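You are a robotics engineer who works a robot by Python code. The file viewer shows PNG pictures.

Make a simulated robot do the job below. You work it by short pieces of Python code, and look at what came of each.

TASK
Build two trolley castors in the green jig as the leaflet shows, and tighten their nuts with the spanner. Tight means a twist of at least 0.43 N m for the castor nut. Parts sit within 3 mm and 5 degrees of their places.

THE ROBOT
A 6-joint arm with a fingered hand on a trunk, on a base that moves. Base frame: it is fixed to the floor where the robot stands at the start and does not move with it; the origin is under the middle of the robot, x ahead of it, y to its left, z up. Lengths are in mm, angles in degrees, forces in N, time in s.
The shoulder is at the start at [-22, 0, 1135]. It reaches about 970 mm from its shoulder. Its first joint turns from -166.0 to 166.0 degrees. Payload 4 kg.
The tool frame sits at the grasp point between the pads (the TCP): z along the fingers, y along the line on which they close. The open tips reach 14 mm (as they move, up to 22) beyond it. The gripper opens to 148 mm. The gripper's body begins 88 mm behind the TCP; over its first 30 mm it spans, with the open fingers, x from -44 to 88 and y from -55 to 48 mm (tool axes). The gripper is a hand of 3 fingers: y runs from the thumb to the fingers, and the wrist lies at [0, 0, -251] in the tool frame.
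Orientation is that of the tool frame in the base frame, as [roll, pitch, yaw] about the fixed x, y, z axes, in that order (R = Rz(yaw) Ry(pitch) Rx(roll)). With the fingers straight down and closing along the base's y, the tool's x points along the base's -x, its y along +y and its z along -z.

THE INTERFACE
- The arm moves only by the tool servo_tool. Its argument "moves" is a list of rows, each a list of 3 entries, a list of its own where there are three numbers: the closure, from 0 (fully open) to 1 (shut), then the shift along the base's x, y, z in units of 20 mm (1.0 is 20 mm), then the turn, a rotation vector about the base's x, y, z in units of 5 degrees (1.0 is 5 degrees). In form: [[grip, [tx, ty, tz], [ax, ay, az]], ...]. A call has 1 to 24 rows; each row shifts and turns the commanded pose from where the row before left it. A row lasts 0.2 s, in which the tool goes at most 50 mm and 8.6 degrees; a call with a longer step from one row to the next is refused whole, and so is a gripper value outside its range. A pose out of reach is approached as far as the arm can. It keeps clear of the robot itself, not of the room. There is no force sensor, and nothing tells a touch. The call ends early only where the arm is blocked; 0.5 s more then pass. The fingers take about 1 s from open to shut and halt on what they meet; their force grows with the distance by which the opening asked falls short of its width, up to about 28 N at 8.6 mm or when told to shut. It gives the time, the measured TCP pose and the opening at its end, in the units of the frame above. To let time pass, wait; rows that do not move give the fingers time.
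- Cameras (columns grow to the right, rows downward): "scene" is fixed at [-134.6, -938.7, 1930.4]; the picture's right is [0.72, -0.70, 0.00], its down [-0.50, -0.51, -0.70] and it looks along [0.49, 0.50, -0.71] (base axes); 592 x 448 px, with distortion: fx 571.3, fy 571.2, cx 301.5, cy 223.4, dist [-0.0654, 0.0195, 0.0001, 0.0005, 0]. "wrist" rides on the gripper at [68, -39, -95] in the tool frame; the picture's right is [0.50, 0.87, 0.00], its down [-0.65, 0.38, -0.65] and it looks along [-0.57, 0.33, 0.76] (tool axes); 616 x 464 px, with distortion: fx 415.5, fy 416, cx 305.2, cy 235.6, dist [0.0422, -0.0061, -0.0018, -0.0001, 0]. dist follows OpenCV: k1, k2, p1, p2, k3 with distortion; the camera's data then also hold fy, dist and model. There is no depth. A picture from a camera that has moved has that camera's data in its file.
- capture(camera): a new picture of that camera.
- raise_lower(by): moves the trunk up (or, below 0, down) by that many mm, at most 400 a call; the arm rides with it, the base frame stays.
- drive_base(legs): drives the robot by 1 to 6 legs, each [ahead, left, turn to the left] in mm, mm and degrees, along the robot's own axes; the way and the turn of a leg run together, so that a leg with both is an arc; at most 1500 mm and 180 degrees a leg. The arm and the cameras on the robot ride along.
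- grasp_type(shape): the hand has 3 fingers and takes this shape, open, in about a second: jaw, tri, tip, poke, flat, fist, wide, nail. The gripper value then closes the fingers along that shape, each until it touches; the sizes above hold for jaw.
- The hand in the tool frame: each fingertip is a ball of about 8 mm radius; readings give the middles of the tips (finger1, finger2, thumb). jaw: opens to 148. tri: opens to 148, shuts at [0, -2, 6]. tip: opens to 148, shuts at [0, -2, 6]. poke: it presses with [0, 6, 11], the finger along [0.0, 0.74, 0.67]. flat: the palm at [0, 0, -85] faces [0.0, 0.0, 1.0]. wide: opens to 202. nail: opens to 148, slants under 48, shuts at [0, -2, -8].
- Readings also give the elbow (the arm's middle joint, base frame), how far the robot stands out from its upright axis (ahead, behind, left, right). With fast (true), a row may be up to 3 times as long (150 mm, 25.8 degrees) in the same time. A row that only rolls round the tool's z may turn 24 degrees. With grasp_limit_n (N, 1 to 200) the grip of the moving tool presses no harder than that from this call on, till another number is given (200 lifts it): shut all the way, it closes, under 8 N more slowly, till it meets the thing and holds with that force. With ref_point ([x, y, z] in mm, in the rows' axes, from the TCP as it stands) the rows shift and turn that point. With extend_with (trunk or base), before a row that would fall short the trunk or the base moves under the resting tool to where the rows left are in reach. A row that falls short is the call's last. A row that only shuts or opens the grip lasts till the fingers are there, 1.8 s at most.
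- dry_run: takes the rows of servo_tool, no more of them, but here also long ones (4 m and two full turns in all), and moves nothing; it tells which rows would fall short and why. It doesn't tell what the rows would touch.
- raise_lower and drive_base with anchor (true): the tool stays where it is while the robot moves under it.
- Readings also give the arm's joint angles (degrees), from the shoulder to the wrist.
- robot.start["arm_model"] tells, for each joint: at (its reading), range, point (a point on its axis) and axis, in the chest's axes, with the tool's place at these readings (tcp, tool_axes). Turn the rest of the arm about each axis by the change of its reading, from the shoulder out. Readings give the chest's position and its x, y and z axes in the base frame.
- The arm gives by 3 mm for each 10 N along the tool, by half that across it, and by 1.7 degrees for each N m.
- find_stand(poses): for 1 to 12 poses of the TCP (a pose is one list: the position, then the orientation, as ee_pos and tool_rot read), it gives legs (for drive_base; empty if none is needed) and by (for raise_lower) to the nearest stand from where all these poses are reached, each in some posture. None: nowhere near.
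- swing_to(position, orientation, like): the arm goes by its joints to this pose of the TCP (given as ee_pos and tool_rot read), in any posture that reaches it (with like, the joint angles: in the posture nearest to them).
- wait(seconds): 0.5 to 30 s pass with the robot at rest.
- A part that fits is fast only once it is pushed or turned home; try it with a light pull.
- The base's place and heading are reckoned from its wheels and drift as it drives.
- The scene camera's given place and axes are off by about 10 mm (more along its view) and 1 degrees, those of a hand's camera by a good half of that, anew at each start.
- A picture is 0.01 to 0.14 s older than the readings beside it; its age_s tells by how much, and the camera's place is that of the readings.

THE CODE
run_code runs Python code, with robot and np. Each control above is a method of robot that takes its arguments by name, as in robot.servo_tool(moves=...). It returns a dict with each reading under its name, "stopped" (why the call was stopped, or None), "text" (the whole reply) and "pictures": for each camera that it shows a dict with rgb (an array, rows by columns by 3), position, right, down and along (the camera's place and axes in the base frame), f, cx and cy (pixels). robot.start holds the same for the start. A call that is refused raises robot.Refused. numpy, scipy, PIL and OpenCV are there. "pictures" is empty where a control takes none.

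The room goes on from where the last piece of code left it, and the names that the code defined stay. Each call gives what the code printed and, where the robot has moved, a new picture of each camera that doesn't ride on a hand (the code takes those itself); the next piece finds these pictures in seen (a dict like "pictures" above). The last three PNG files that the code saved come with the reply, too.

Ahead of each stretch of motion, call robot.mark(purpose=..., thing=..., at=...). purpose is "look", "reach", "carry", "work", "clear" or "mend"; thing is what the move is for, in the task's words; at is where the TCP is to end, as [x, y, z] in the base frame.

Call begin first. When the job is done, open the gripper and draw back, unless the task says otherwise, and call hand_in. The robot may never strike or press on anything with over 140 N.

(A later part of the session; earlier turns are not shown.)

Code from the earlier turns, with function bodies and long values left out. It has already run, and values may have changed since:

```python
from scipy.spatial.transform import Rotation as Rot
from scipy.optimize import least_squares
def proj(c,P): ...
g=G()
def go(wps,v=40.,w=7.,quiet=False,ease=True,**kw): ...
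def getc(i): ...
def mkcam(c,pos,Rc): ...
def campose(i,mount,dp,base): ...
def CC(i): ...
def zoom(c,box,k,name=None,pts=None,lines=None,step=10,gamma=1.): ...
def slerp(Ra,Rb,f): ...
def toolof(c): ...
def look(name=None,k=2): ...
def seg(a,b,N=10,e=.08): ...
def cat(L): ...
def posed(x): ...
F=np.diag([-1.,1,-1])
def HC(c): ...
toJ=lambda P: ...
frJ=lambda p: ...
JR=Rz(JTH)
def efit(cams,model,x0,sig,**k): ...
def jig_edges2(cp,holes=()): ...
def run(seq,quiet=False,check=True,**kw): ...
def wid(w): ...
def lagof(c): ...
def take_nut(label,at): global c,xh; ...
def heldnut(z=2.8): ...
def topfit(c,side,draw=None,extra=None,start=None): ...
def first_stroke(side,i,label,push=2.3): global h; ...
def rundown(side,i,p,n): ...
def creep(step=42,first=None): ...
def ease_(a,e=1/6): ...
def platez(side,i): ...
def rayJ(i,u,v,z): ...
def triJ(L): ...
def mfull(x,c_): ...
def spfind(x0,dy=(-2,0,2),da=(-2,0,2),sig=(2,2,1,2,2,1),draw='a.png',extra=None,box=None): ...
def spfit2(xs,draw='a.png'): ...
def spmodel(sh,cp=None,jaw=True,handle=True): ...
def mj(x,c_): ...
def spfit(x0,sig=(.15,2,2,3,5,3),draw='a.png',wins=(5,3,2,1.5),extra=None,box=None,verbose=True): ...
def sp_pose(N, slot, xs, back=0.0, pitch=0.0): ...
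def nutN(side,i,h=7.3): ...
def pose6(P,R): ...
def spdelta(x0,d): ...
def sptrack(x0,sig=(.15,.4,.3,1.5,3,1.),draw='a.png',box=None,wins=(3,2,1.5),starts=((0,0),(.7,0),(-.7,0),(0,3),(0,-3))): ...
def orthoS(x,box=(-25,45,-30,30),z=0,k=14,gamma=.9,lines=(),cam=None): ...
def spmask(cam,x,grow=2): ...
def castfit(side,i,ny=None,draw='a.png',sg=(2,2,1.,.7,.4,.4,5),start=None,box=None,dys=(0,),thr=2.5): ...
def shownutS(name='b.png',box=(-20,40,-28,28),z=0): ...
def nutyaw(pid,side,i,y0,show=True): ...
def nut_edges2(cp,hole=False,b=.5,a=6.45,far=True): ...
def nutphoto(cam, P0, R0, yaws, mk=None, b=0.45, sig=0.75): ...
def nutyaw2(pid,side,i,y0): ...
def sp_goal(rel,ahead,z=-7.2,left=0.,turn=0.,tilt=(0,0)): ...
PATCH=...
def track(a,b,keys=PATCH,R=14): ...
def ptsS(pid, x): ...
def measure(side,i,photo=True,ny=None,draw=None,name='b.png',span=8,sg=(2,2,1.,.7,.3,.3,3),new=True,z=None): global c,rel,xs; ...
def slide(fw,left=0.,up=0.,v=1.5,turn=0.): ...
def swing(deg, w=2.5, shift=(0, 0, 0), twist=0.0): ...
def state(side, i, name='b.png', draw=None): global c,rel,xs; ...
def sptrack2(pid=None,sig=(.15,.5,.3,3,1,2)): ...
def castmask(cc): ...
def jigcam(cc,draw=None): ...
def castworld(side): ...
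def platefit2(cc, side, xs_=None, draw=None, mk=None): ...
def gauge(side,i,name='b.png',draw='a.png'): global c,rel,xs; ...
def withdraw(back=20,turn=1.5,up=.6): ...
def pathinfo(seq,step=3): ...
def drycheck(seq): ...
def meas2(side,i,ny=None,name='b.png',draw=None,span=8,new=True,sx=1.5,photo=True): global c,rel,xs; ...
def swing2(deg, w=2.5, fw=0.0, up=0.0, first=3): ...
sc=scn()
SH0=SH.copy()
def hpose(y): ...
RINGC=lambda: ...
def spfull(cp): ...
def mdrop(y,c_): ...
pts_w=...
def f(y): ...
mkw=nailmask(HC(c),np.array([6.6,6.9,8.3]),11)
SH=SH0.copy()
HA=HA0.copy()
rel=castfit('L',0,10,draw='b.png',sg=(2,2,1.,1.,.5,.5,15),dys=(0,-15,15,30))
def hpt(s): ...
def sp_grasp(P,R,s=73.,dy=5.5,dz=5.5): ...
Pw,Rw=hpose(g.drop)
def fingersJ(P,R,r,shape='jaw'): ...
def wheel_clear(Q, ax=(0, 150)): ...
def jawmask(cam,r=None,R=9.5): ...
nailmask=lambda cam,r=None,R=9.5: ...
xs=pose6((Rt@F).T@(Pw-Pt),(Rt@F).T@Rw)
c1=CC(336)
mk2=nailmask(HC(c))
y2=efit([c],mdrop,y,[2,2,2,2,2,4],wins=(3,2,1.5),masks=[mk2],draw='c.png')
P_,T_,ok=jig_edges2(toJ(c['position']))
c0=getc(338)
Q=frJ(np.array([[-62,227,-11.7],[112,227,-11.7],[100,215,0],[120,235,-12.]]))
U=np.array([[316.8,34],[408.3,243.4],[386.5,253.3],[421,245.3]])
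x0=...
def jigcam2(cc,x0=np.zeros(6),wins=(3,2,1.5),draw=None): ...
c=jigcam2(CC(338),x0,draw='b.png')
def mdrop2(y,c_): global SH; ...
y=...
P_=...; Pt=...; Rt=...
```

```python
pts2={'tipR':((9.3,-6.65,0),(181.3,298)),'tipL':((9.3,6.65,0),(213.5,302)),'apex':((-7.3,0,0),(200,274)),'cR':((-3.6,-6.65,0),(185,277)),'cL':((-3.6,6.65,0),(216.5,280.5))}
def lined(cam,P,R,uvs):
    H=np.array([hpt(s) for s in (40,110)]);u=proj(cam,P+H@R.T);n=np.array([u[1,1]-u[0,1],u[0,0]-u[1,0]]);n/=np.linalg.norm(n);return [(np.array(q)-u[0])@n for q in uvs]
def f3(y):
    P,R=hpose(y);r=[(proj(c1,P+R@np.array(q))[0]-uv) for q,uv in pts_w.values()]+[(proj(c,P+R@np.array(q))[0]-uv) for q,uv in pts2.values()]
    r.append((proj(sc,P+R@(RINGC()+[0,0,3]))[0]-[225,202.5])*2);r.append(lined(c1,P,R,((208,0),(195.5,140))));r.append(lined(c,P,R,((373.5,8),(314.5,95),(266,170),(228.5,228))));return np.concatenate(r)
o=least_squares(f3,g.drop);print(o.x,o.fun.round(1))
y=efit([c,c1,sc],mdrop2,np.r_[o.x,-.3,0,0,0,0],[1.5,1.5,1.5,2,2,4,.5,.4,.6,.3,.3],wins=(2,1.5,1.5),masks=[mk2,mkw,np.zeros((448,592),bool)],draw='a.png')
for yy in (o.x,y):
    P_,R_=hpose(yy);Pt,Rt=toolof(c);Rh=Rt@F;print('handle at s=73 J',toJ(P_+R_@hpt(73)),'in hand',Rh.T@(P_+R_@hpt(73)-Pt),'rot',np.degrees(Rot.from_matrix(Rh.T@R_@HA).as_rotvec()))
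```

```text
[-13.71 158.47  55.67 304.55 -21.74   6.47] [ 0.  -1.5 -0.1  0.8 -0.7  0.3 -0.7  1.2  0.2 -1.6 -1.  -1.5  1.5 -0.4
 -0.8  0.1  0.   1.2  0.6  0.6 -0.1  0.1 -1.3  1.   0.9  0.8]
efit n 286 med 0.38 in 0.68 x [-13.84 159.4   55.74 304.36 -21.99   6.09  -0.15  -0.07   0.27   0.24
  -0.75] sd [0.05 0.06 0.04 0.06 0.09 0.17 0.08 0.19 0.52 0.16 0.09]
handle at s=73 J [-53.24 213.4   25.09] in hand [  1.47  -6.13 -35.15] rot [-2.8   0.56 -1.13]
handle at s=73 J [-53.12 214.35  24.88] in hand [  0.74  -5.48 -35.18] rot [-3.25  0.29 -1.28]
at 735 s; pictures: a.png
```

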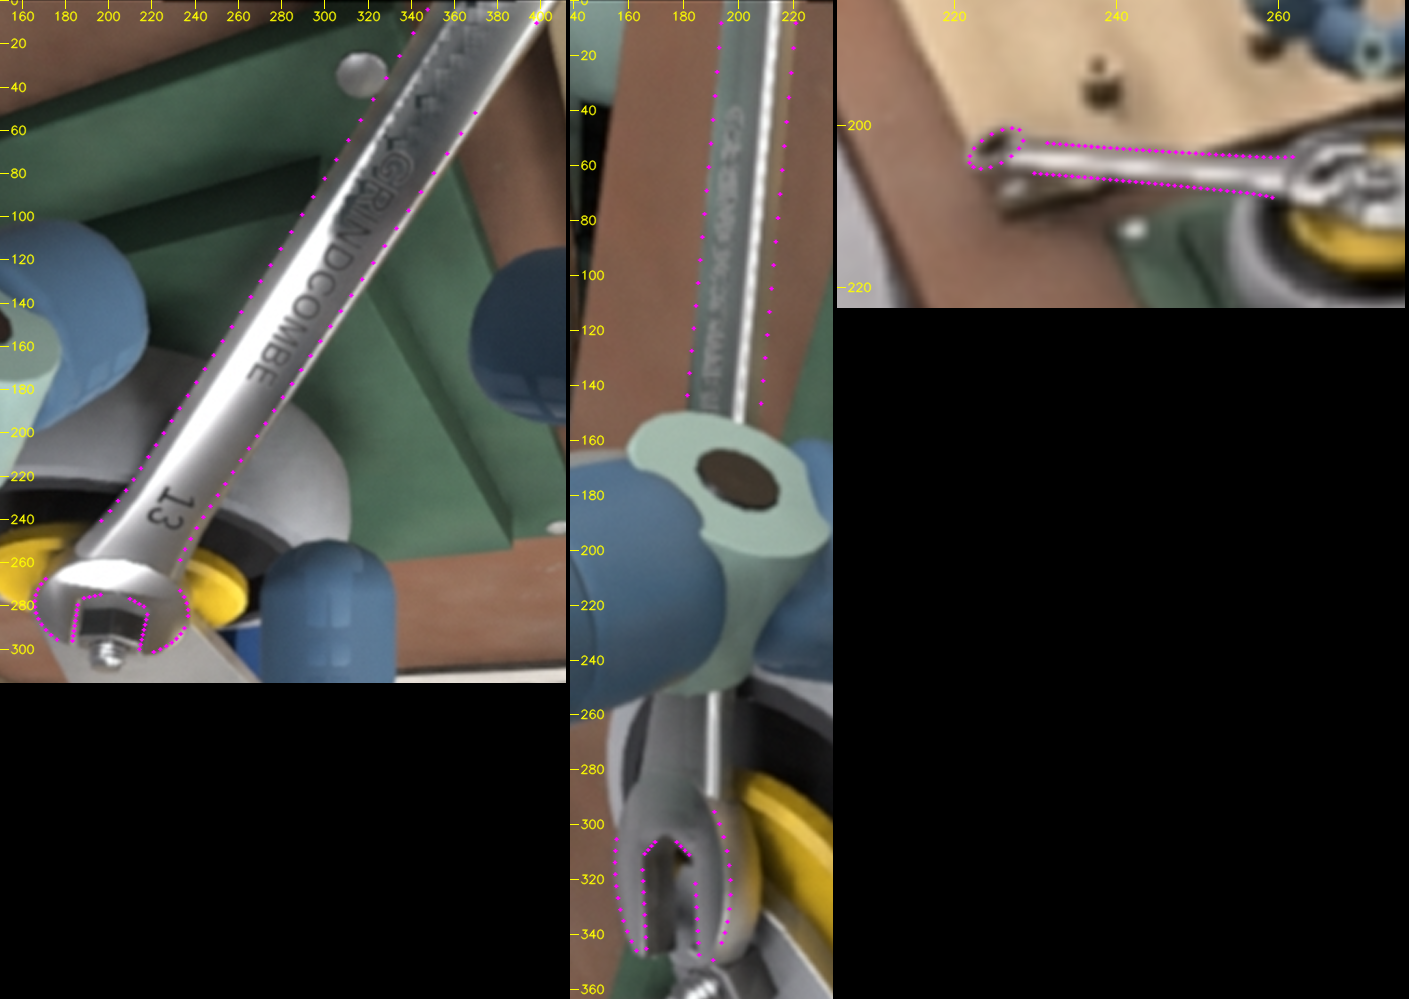

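```python
g.drop=y[:6].copy();g.shd=y[6:].copy()
SH=SH0.copy();SH[6:13]+=y[6];SH[14]+=y[7];SH[15]+=y[8];SH[13]+=y[9];SH[4]+=y[10];SH1=SH.copy()
def goal_from(cc,Pw,Rw,**k):
    # commanded pose that brings the hand, as the picture saw it, to the grasp
    Pg,Rg=sp_grasp(Pw,Rw,**k);Pt,Rt=toolof(cc);return g.P+(Pg-Pt),Rg@Rt.T@g.R
Pw,Rw=hpose(g.drop);P,R=goal_from(c,Pw,Rw,s=73,dy=5.5,dz=5.7);print(P-g.P)
robot.mark(purpose='reach',thing='spanner',at=[float(v) for v in P])
go([(P,R,wid(37))],v=9,w=2)
c=look();Pt,Rt=toolof(c);xs=pose6((Rt@F).T@(Pw-Pt),(Rt@F).T@Rw)
P_,T_,ok=jig_edges2(toJ(c['position']));p,T=spfull(Rw.T@(c['position']-Pw));zoom(c,(0,0,616,464),2.2,'a.png',pts=proj(c,np.vstack([frJ(P_[ok]),Pw+p@Rw.T])),step=40);
```

```text
[  6.96 -10.58 -26.68]
t 736.9 pos [526.7, -17.6, 899.4] psi -75.7 err [-0.57  0.34 -1.38] [ 0.06 -0.31 -0.14] w 36.0 stop None q [-53.3, 20.2, 0.0, 144.4, -69.2, 31.1, 83.9]
pic 339 tcp [528.02 -17.29 898.39] off [ 0.75  0.65 -2.4 ] rot [ 0.1  -0.3  -0.17] tips [27.77 26.74 27.1 ] [5.5 5.8 6.2]
at 737 s; pictures: scene, a.png
```

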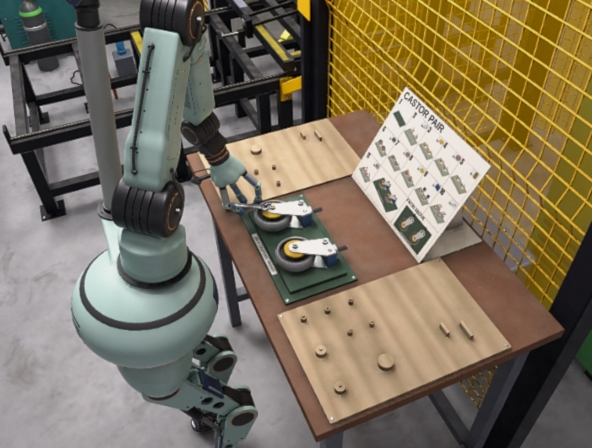

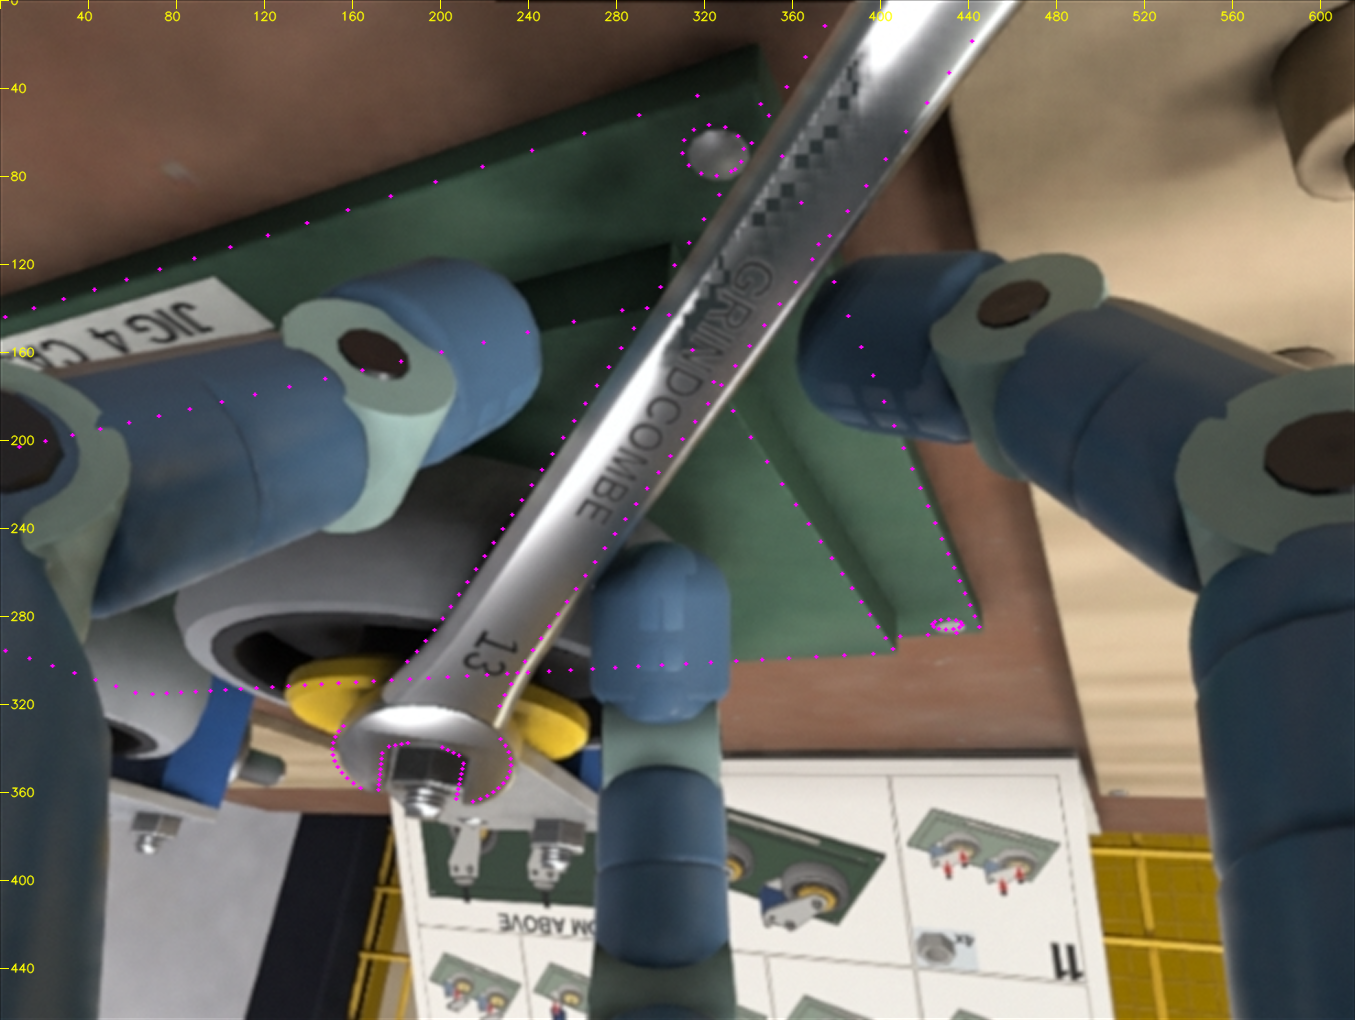

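```python
c2=CC(338);c=jigcam2(CC(339),np.zeros(6),wins=(4,3,2,1.5),draw='b.png');mk3=nailmask(HC(c))
def jointS(cams,y0,masks,draw='a.png',wins=(3,2,1.5),sigc=.4):
    ids=[k['id'] for k in cams if k['id']!='S_drop'];n=len(ids)
    def m(y,c_):
        cc,P,T=mdrop2(y[:11],c_)
        if c_['id'] in ids: j=ids.index(c_['id']);P=P+y[11+3*j:14+3*j]
        return cc,P,T
    y=efit(cams,m,np.r_[y0,np.zeros(3*n)],[1.5,1.5,1.5,2,2,4,.4,.3,.5,.25,.4]+[sigc]*3*n,wins=wins,masks=masks,draw=draw);return y
yj=jointS([c,c2,c1,sc],np.r_[g.drop,g.shd],[mk3,mk2,mkw,np.zeros((448,592),bool)])
SH=SH0.copy();d=yj[6:11];SH[6:13]+=d[0];SH[14]+=d[1];SH[15]+=d[2];SH[13]+=d[3];SH[4]+=d[4]
P_,R_=hpose(yj);P_=P_+yj[11:14];Pt,Rt=toolof(c);Rh=Rt@F;print(SH);print('handle at s=73 J',toJ(P_+R_@hpt(73)),'in hand',Rh.T@(P_+R_@hpt(73)-Pt),'rot',np.degrees(Rot.from_matrix(Rh.T@R_@HA).as_rotvec()))
```

```text
efit n 76 med 0.14 in 0.79 x [-0.32 -0.18  0.58  0.01  0.24 -0.06] sd [0.15 0.38 0.43 0.09 0.11 0.06]
efit n 409 med 0.27 in 0.79 x [-13.71 160.46  56.64 304.25 -22.01   6.93  -0.17  -0.06   0.29   0.24
  -0.97  -0.68  -0.31  -0.52  -0.78  -0.32  -0.71   0.33  -0.12  -0.17] sd [0.26 0.23 0.19 0.05 0.08 0.19 0.07 0.15 0.42 0.14 0.07 0.22 0.28 0.19
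 0.23 0.29 0.21 0.32 0.32 0.26]
[  6.66  -3.6   -1.22  14.59  -2.4  -15.9    8.31   7.58   6.95   6.67
   6.14   5.84   5.86  -2.93   2.39   1.53]
handle at s=73 J [-54.21 214.44  25.33] in hand [ 0.33 -5.04 -4.66] rot [ 0.42  0.17 -0.17]
at 737 s; pictures: b.png, a.png
```

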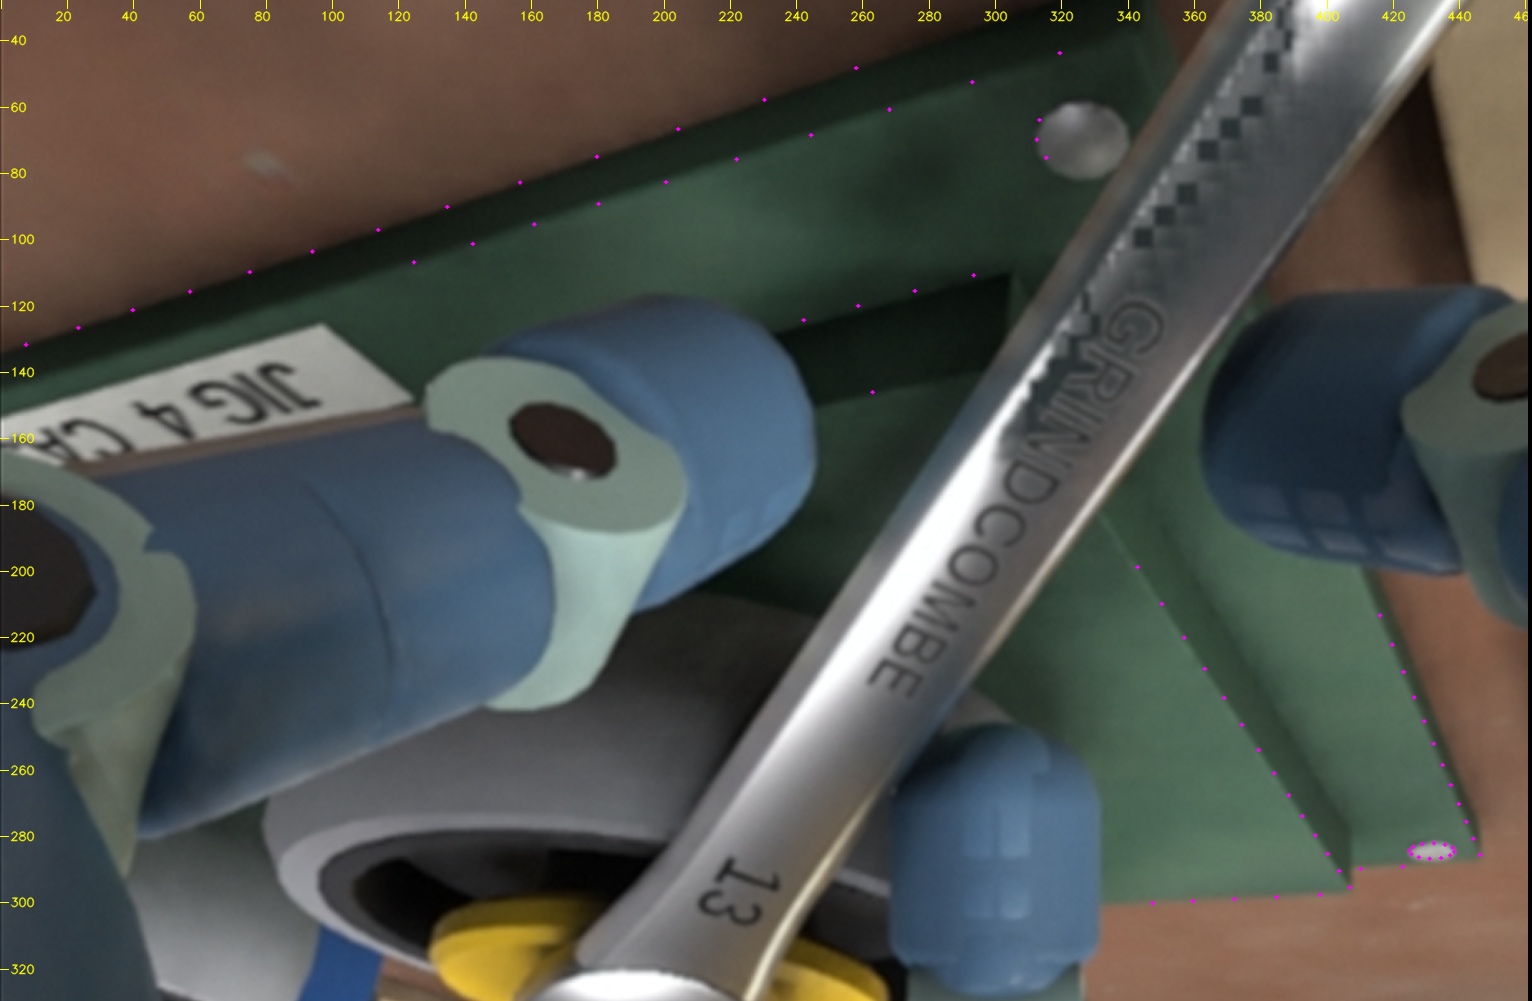

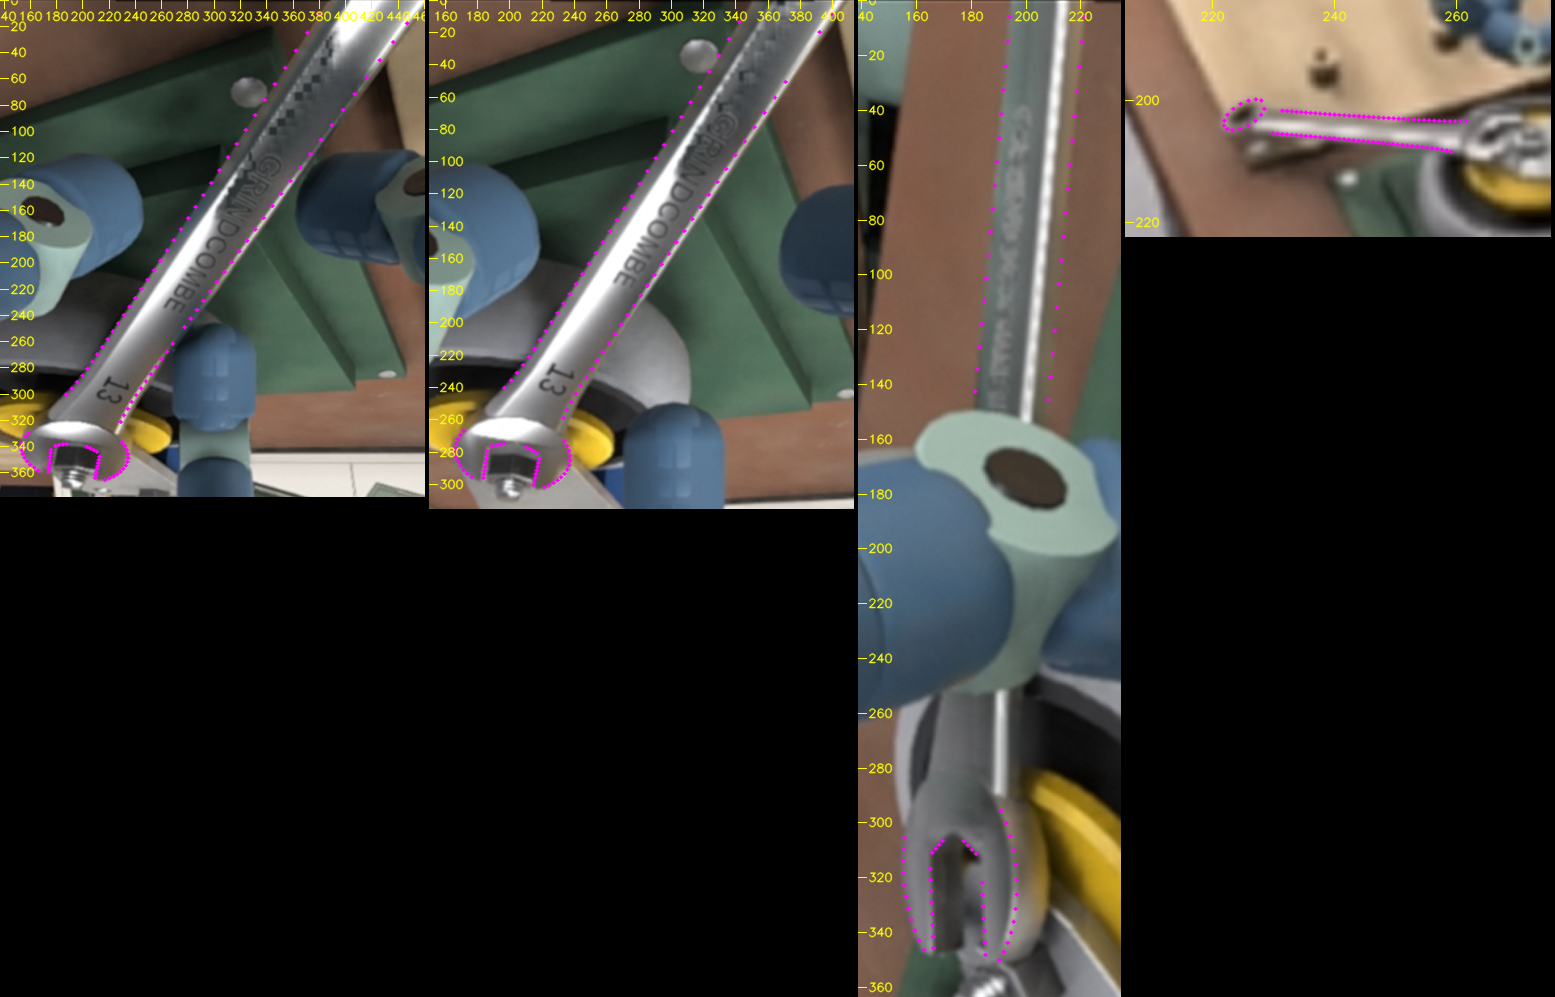

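```python
SH2=SH.copy();PIV=hpt(73)
xs=pose6(Rh.T@(P_-Pt),Rh.T@R_);g.xs0=xs.copy();g.dropfit=(P_,R_);print(xs)
q=run([(g.P,g.R,wid(w)) for w in (30,24,19,14,14)],check=False,grasp_limit_n=20)
c=look('b.png')
xs=sptrack(xs,sig=(.5,1.5,1.,2,4,2),wins=(6,4,3,2,1.5),starts=((0,0),(1,0),(-1,0),(0,4),(0,-4)))
```

```text
[74.52 -2.55 -1.94 15.73  0.42  0.17]
t 738.6 pos [526.7, -17.6, 899.4] psi -75.7 err [-0.57  0.34 -1.38] [ 0.06 -0.31 -0.14] w 22.5 stop None q [-53.3, 20.2, 0.0, 144.4, -69.3, 31.1, 84.0]
pic 340 tcp [527.99 -17.25 898.41] off [ 0.72  0.7  -2.37] rot [ 0.11 -0.34 -0.14] tips [ 8.15  7.79 17.  ] [1.4 1.  4.7]
spanner vs first hold: shift [-1.59 -0.93  1.62] yaw roll pitch [-0.2  10.45 -0.37] score 601
at 739 s; pictures: scene, b.png, a.png
```

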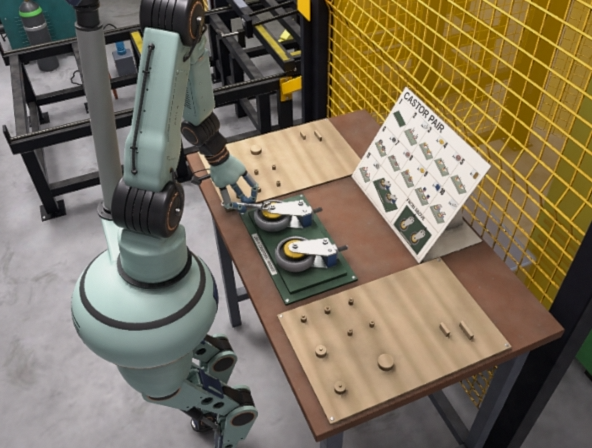

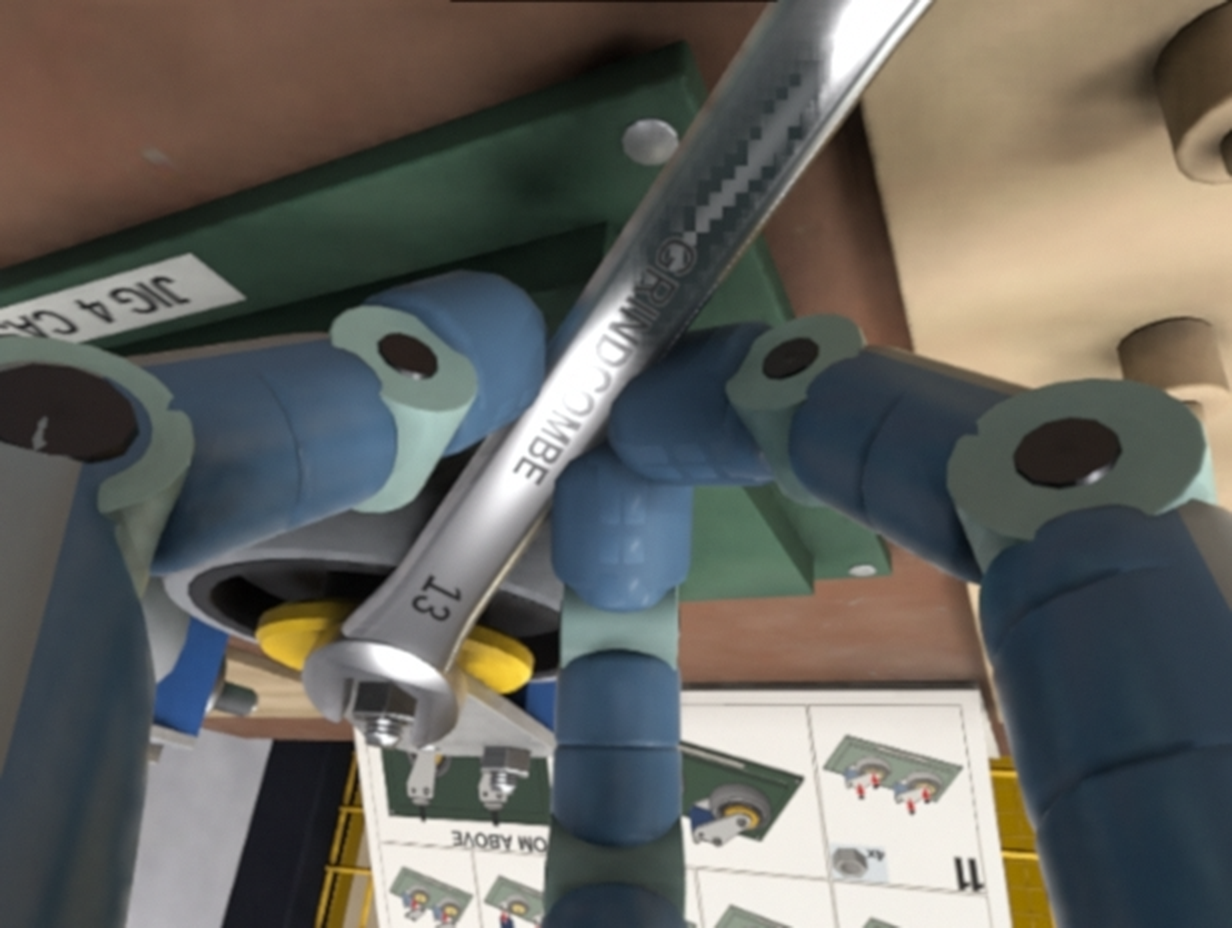

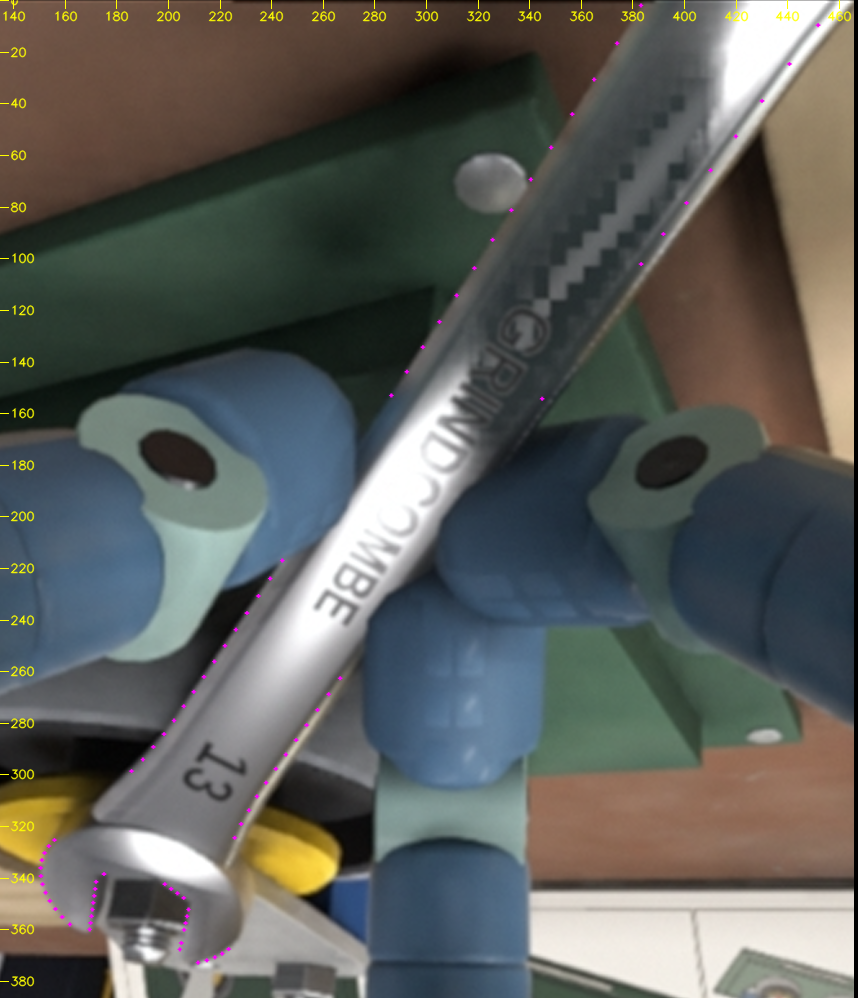

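```python
print(g.last['fingertips'],xs)
PATCH0=dict(PATCH);PATCH={'13':(218,299,13,15),'MBE':(271,228,11,14),'G':(338,130,10,11),'slot':(176,342,7,7),'thumbpin':(203,177,22,16),'f1pin':(395,179,18,14),'f2':(309,300,30,12)}
track.__defaults__=(PATCH,14)
g.ref=(340,xs.copy(),ptsS(340,xs));g.xs0=xs.copy()
nrm=g.dropfit[1][:,2];ax=(g.dropfit[1]@HA)[:,0]
P1=g.P+16*nrm-2*ax
robot.mark(purpose='carry',thing='spanner to the left axle nut',at=[float(v) for v in P1])
go([(P1,g.R,g.grip)],v=5,w=2)
c=look('b.png');print(g.last['fingertips']);x=sptrack2(sig=(.5,1,1,3,3,3))
xs=sptrack(x,sig=(.5,1.,1.,2,4,2),wins=(4,3,2,1.5),starts=((0,0),(0,4),(0,-4)))
```

```text
[[5.4, 6.1, 1.4], [-5.8, 5.2, 1.0], [-0.3, -17.0, 4.7]] [72.91 -4.37  0.57 15.51 10.87 -0.25]
t 739.9 pos [522.5, -11.7, 911.6] psi -75.7 err [-1.15 -0.94 -3.16] [ 0.06 -0.31 -0.14] w 22.4 stop None q [-55.1, 17.8, 0.0, 144.3, -64.3, 32.5, 80.2]
pic 341 tcp [524.35 -11.33 911.71] off [ 0.7  -0.57 -3.05] rot [ 0.1  -0.16 -0.12] tips [ 8.15  7.79 17.  ] [1.4 1.  4.7]
[[5.4, 6.1, 1.4], [-5.8, 5.2, 1.0], [-0.3, -17.0, 4.7]]
340 -> 341 13(0.34 -1.74|0.95) MBE(-0.05 -0.12|0.98) G(-0.07 0.95|0.80) slot(11.92 9.29|0.55) thumbpin(0.04 0.05|1.00) f1pin(-0.93 0.62|0.96) f2(0.26 -0.24|0.62)
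spanner in grip: shift [-0.1  -0.02  0.2 ] yaw roll pitch [-0.14  0.39  1.11] ['13', 'MBE', 'G']
spanner vs first hold: shift [-0.48 -0.15  2.03] yaw roll pitch [-0.12 -0.56  2.28] score 579
at 740 s; pictures: scene, b.png, a.png
```

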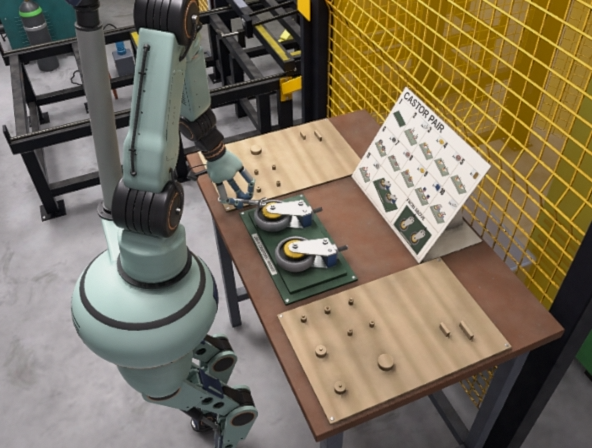

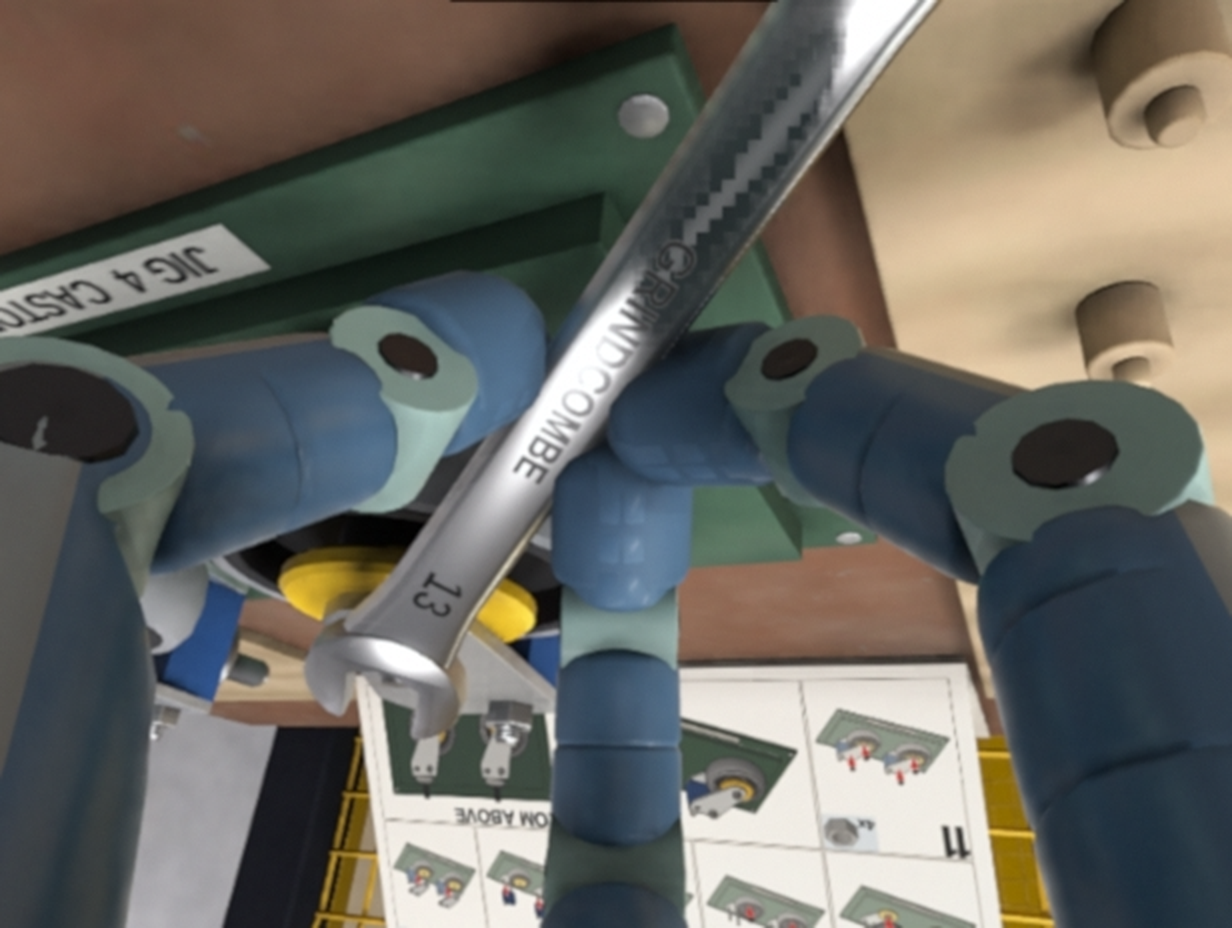

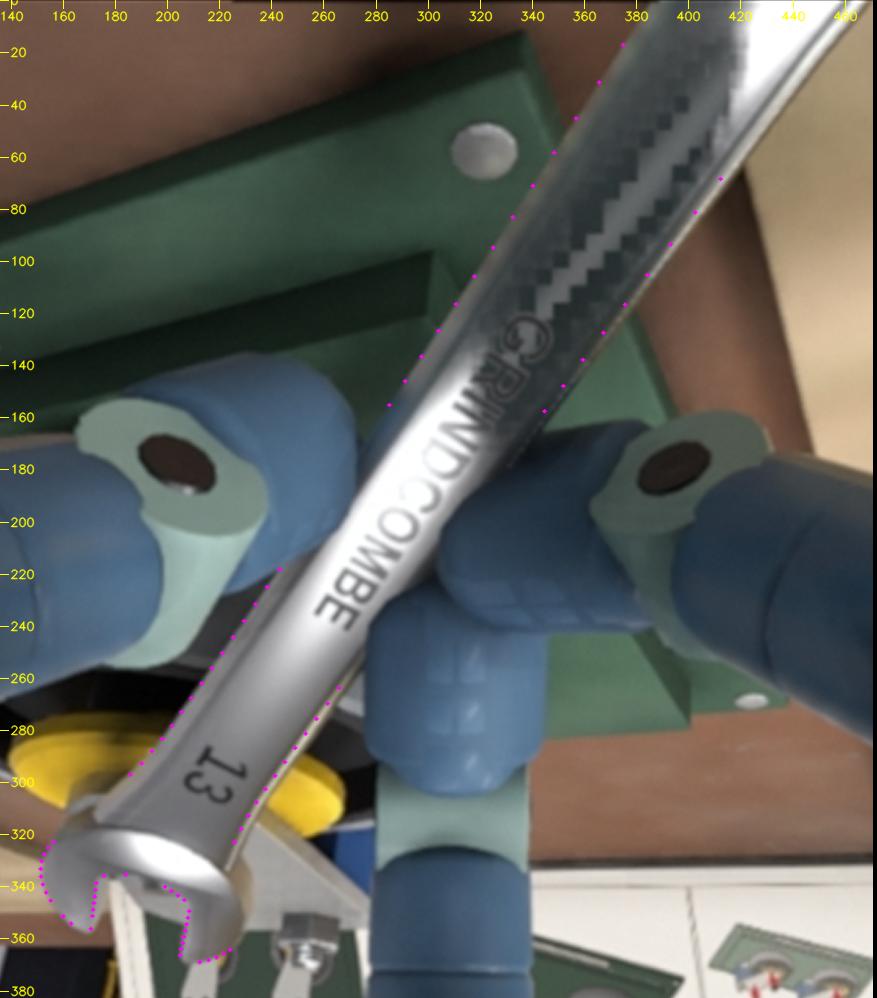

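```python
xs=.8*x+.2*xs;g.ref=(341,xs.copy(),ptsS(341,xs));g.xs0=xs.copy();g.nyaw['L',0]=28.2;print(xs)
def jawpath(P,R,lift=0.,v=12.,w=5.,N=None):
    # move so that the jaw goes on a straight line (bowed up by lift) while the hand turns about it
    Ps=posed(xs)[0];J0=g.P+g.R@F@Ps;J1=P+R@F@Ps;ang=np.degrees(Rot.from_matrix(R@g.R.T).magnitude());N=N or int(np.ceil(max(np.linalg.norm(J1-J0)/v,ang/w,np.linalg.norm(P-g.P)/v)*1.35))+1;out=[]
    for t in (np.arange(N)+1)/N:
        a=t*t*(3-2*t);Rr=slerp(g.R,R,a);out.append((J0+a*(J1-J0)+[0,0,lift*np.sin(np.pi*a)]-Rr@F@Ps,Rr,g.grip))
    return out
off=np.array([1.5,.5,-2.2])
P,R=sp_pose(nutN('L',0,10.7),28.2+36.4+60+195,xs,back=22,pitch=0.);P=P-off
seq=jawpath(P,R,lift=4);g.off=off;pathinfo(seq,2)
robot.mark(purpose='carry',thing='spanner to the left axle nut',at=[float(v) for v in P+off])
run(seq)
c=look('c.png');meas2('L',0,28.2,new=False,draw='a.png',span=12,sx=.3)
```

```text
[72.8  -4.37 -0.63 15.5  11.08  1.11]
tcp [-57. 225.  45.] jaw [-21. 167.  71.] ring [-100.  282.   16.] wrist [-130.  286.  277.] cam [-151.  277.  104.]
tcp [-57. 226.  51.] jaw [-20. 166.  71.] ring [-102.  284.   28.] wrist [-105.  281.  291.] cam [-144.  277.  121.]
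tcp [-57. 226.  57.] jaw [-19. 165.  69.] ring [-103.  287.   44.] wrist [-67. 271. 304.] cam [-131.  276.  141.]
tcp [-55. 226.  60.] jaw [-18. 164.  65.] ring [-101.  288.   55.] wrist [-32. 262. 307.] cam [-117.  274.  155.]
tcp [-54. 227.  60.] jaw [-17. 164.  62.] ring [-100.  289.   59.] wrist [-17. 258. 307.] cam [-110.  273.  160.]
tcp [-54. 227.  60.] jaw [-17. 164.  62.] ring [-100.  289.   59.] wrist [-17. 258. 307.] cam [-110.  273.  160.]
t 742.0 pos [525.2, -9.5, 928.7] psi -77.5 err [-1.23  0.48 -2.45] [ 0.21 -0.03 -0.19] w 22.4 stop None q [-37.0, 15.6, 0.0, 132.9, -7.5, 37.1, 9.8]
pic 342 tcp [527.81  -9.64 929.19] off [ 1.38  0.34 -1.97] rot [ 0.22 -0.06 -0.17] tips [ 8.15  7.79 17.  ] [1.4 1.  4.7]
341 -> 342 13(0.12 -0.59|0.90) MBE(-0.24 0.14|0.45) G(12.01 -13.31|0.37) slot(-11.23 -2.34|0.58) thumbpin(0.11 0.20|0.85) f1pin(-0.53 0.00|0.78) f2(0.06 -1.07|0.66)
spanner in grip: shift [-0.01 -0.   -0.01] yaw roll pitch [-0.06 -0.    0.3 ] ['13']
castor shift [-1.69  2.21  1.82] yaw/tilts [-0.48  0.86  0.65] nut world yaw 30.3 sd [0.21 0.25 0.24 0.71]
stud foot in jaw frame: ahead 18.88 left 1.46 z -9.01 | nut turned 2.3 | tilts [-0.   0.6]
   shading: nut turned 4.6 [637. 601. 564. 523. 489. 464. 449. 440. 444. 458. 477. 500. 520.]  vs plate 54.2
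at 742 s; pictures: scene, c.png, a.png, b.png
```

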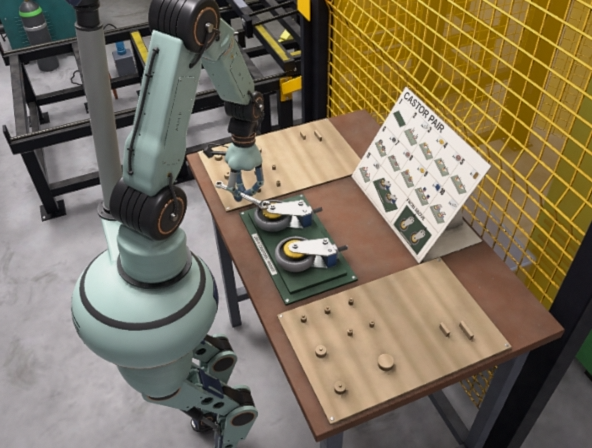

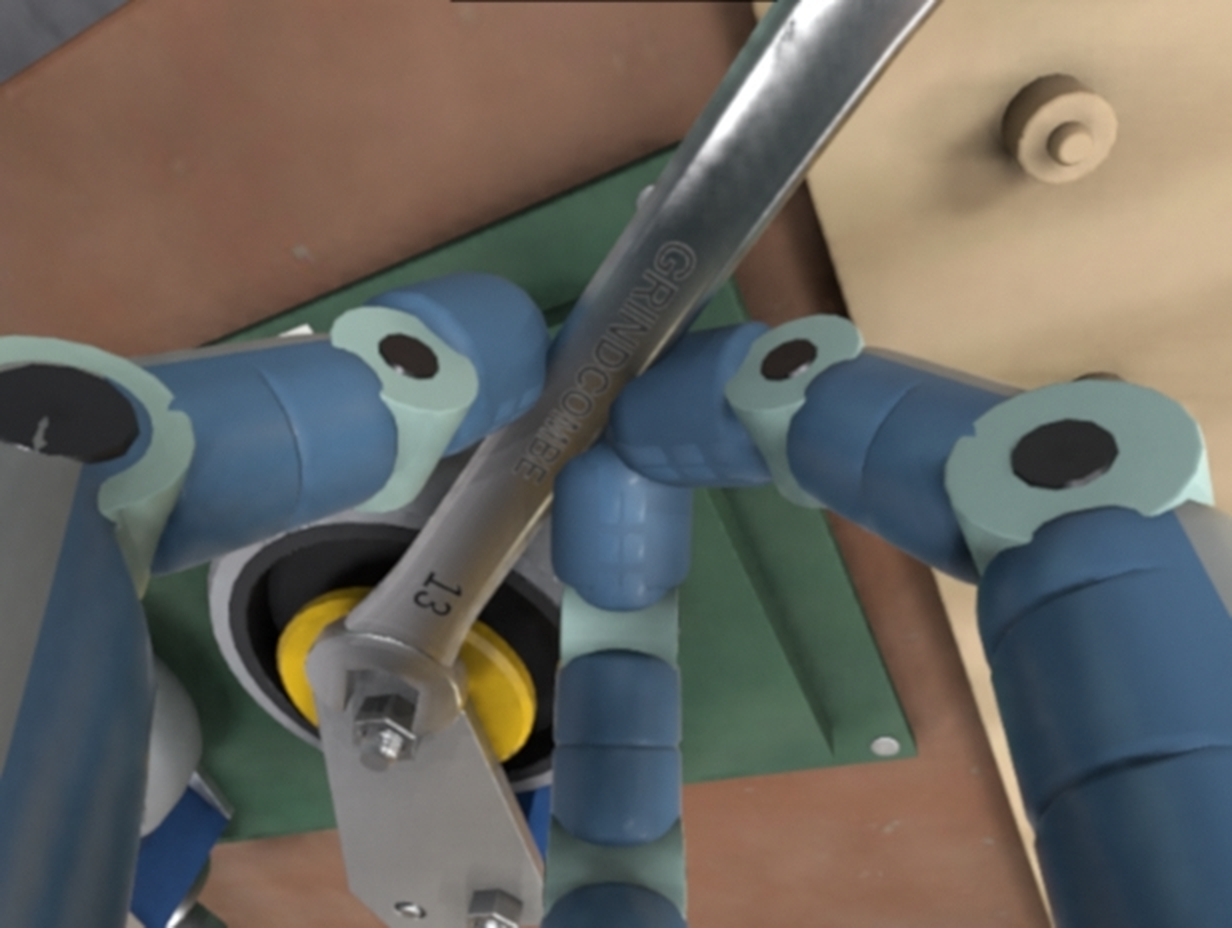

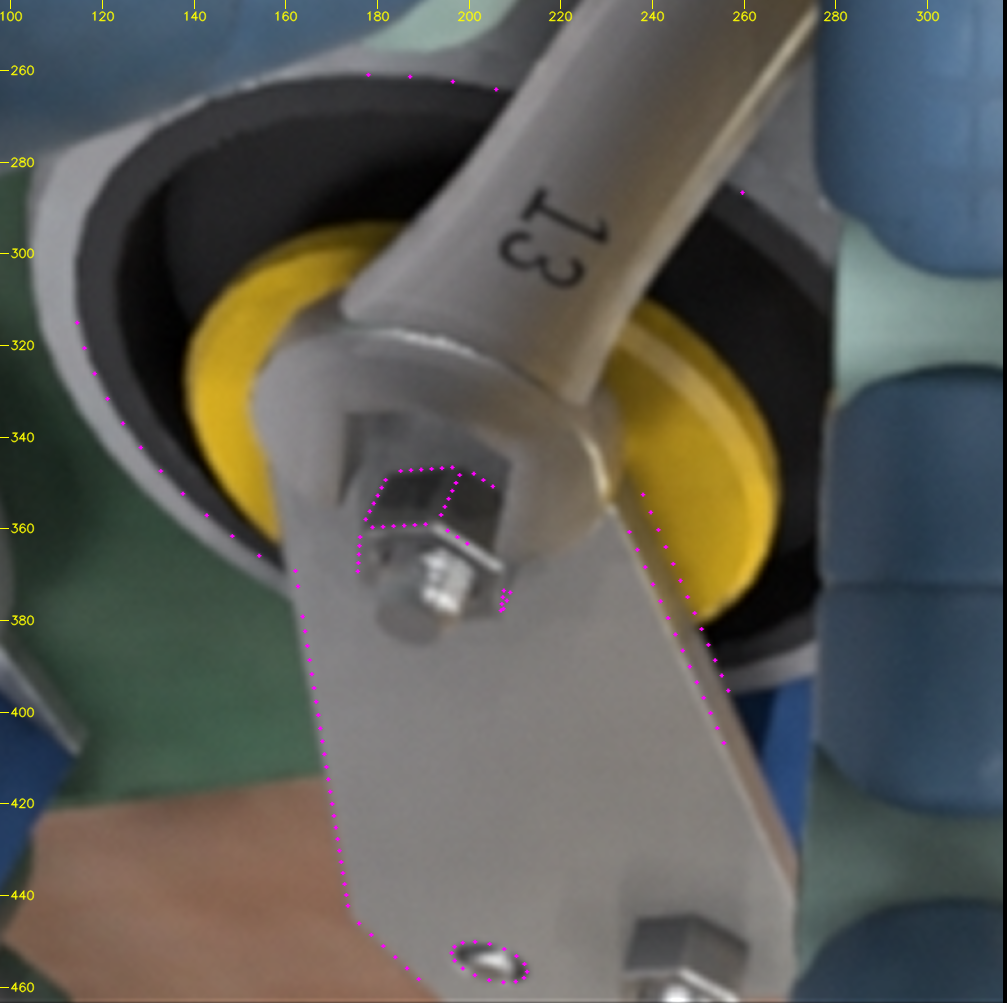

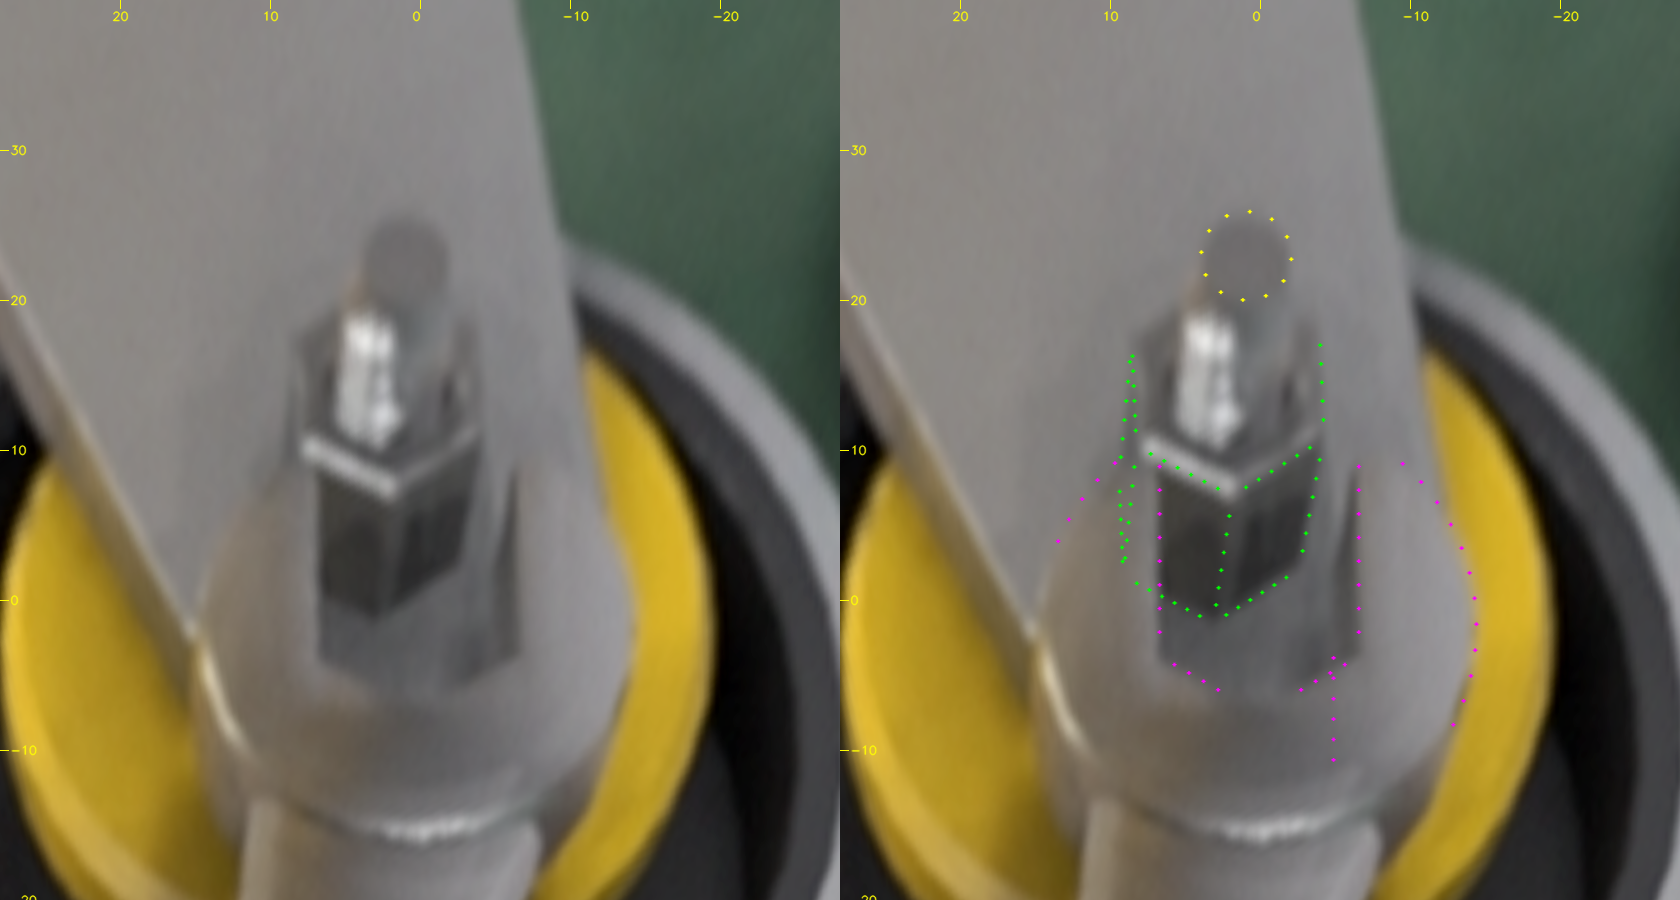

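```python
P,R=sp_goal(rel,14.6,-6.6,left=0.1,turn=rel[3]-3.3,tilt=(0,0));print(P-g.P,np.degrees(Rot.from_matrix(R@g.R.T).as_rotvec()))
robot.mark(purpose='reach',thing='left axle nut with the spanner',at=[float(v) for v in P])
go([(P,R,g.grip)],v=3.5,w=1.5,quiet=True)
meas2('L',0,31,draw='a.png',span=8,sx=.3)
```

```text
[-1.61 -4.39 -1.54] [0.54 0.26 3.3 ]
pic 343 tcp [526.28 -16.85 927.16] off [ 1.45 -2.48 -2.46] rot [ 0.05 -0.1  -0.12] tips [ 8.15  7.79 17.  ] [1.4 1.  4.7]
341 -> 343 13(0.14 -0.60|0.89) MBE(-0.23 0.19|0.50) G(6.33 -0.69|0.35) slot(-10.47 -3.06|0.56) thumbpin(0.10 0.20|0.86) f1pin(-0.63 -0.06|0.76) f2(-0.01 -0.93|0.67)
spanner in grip: shift [-0.01 -0.   -0.01] yaw roll pitch [-0.05 -0.    0.31] ['13']
castor shift [-0.85 -0.02  1.03] yaw/tilts [-0.07  0.31  0.34] nut world yaw 33.0 sd [0.24 0.24 0.25 0.67]
stud foot in jaw frame: ahead 14.13 left 0.17 z -7.16 | nut turned 1.7 | tilts [-0.21 -0.43]
   shading: nut turned -0.8 [533. 497. 466. 465. 481. 519. 575. 628. 687.]  vs plate 51.7
at 743 s; pictures: scene, a.png, b.png
```

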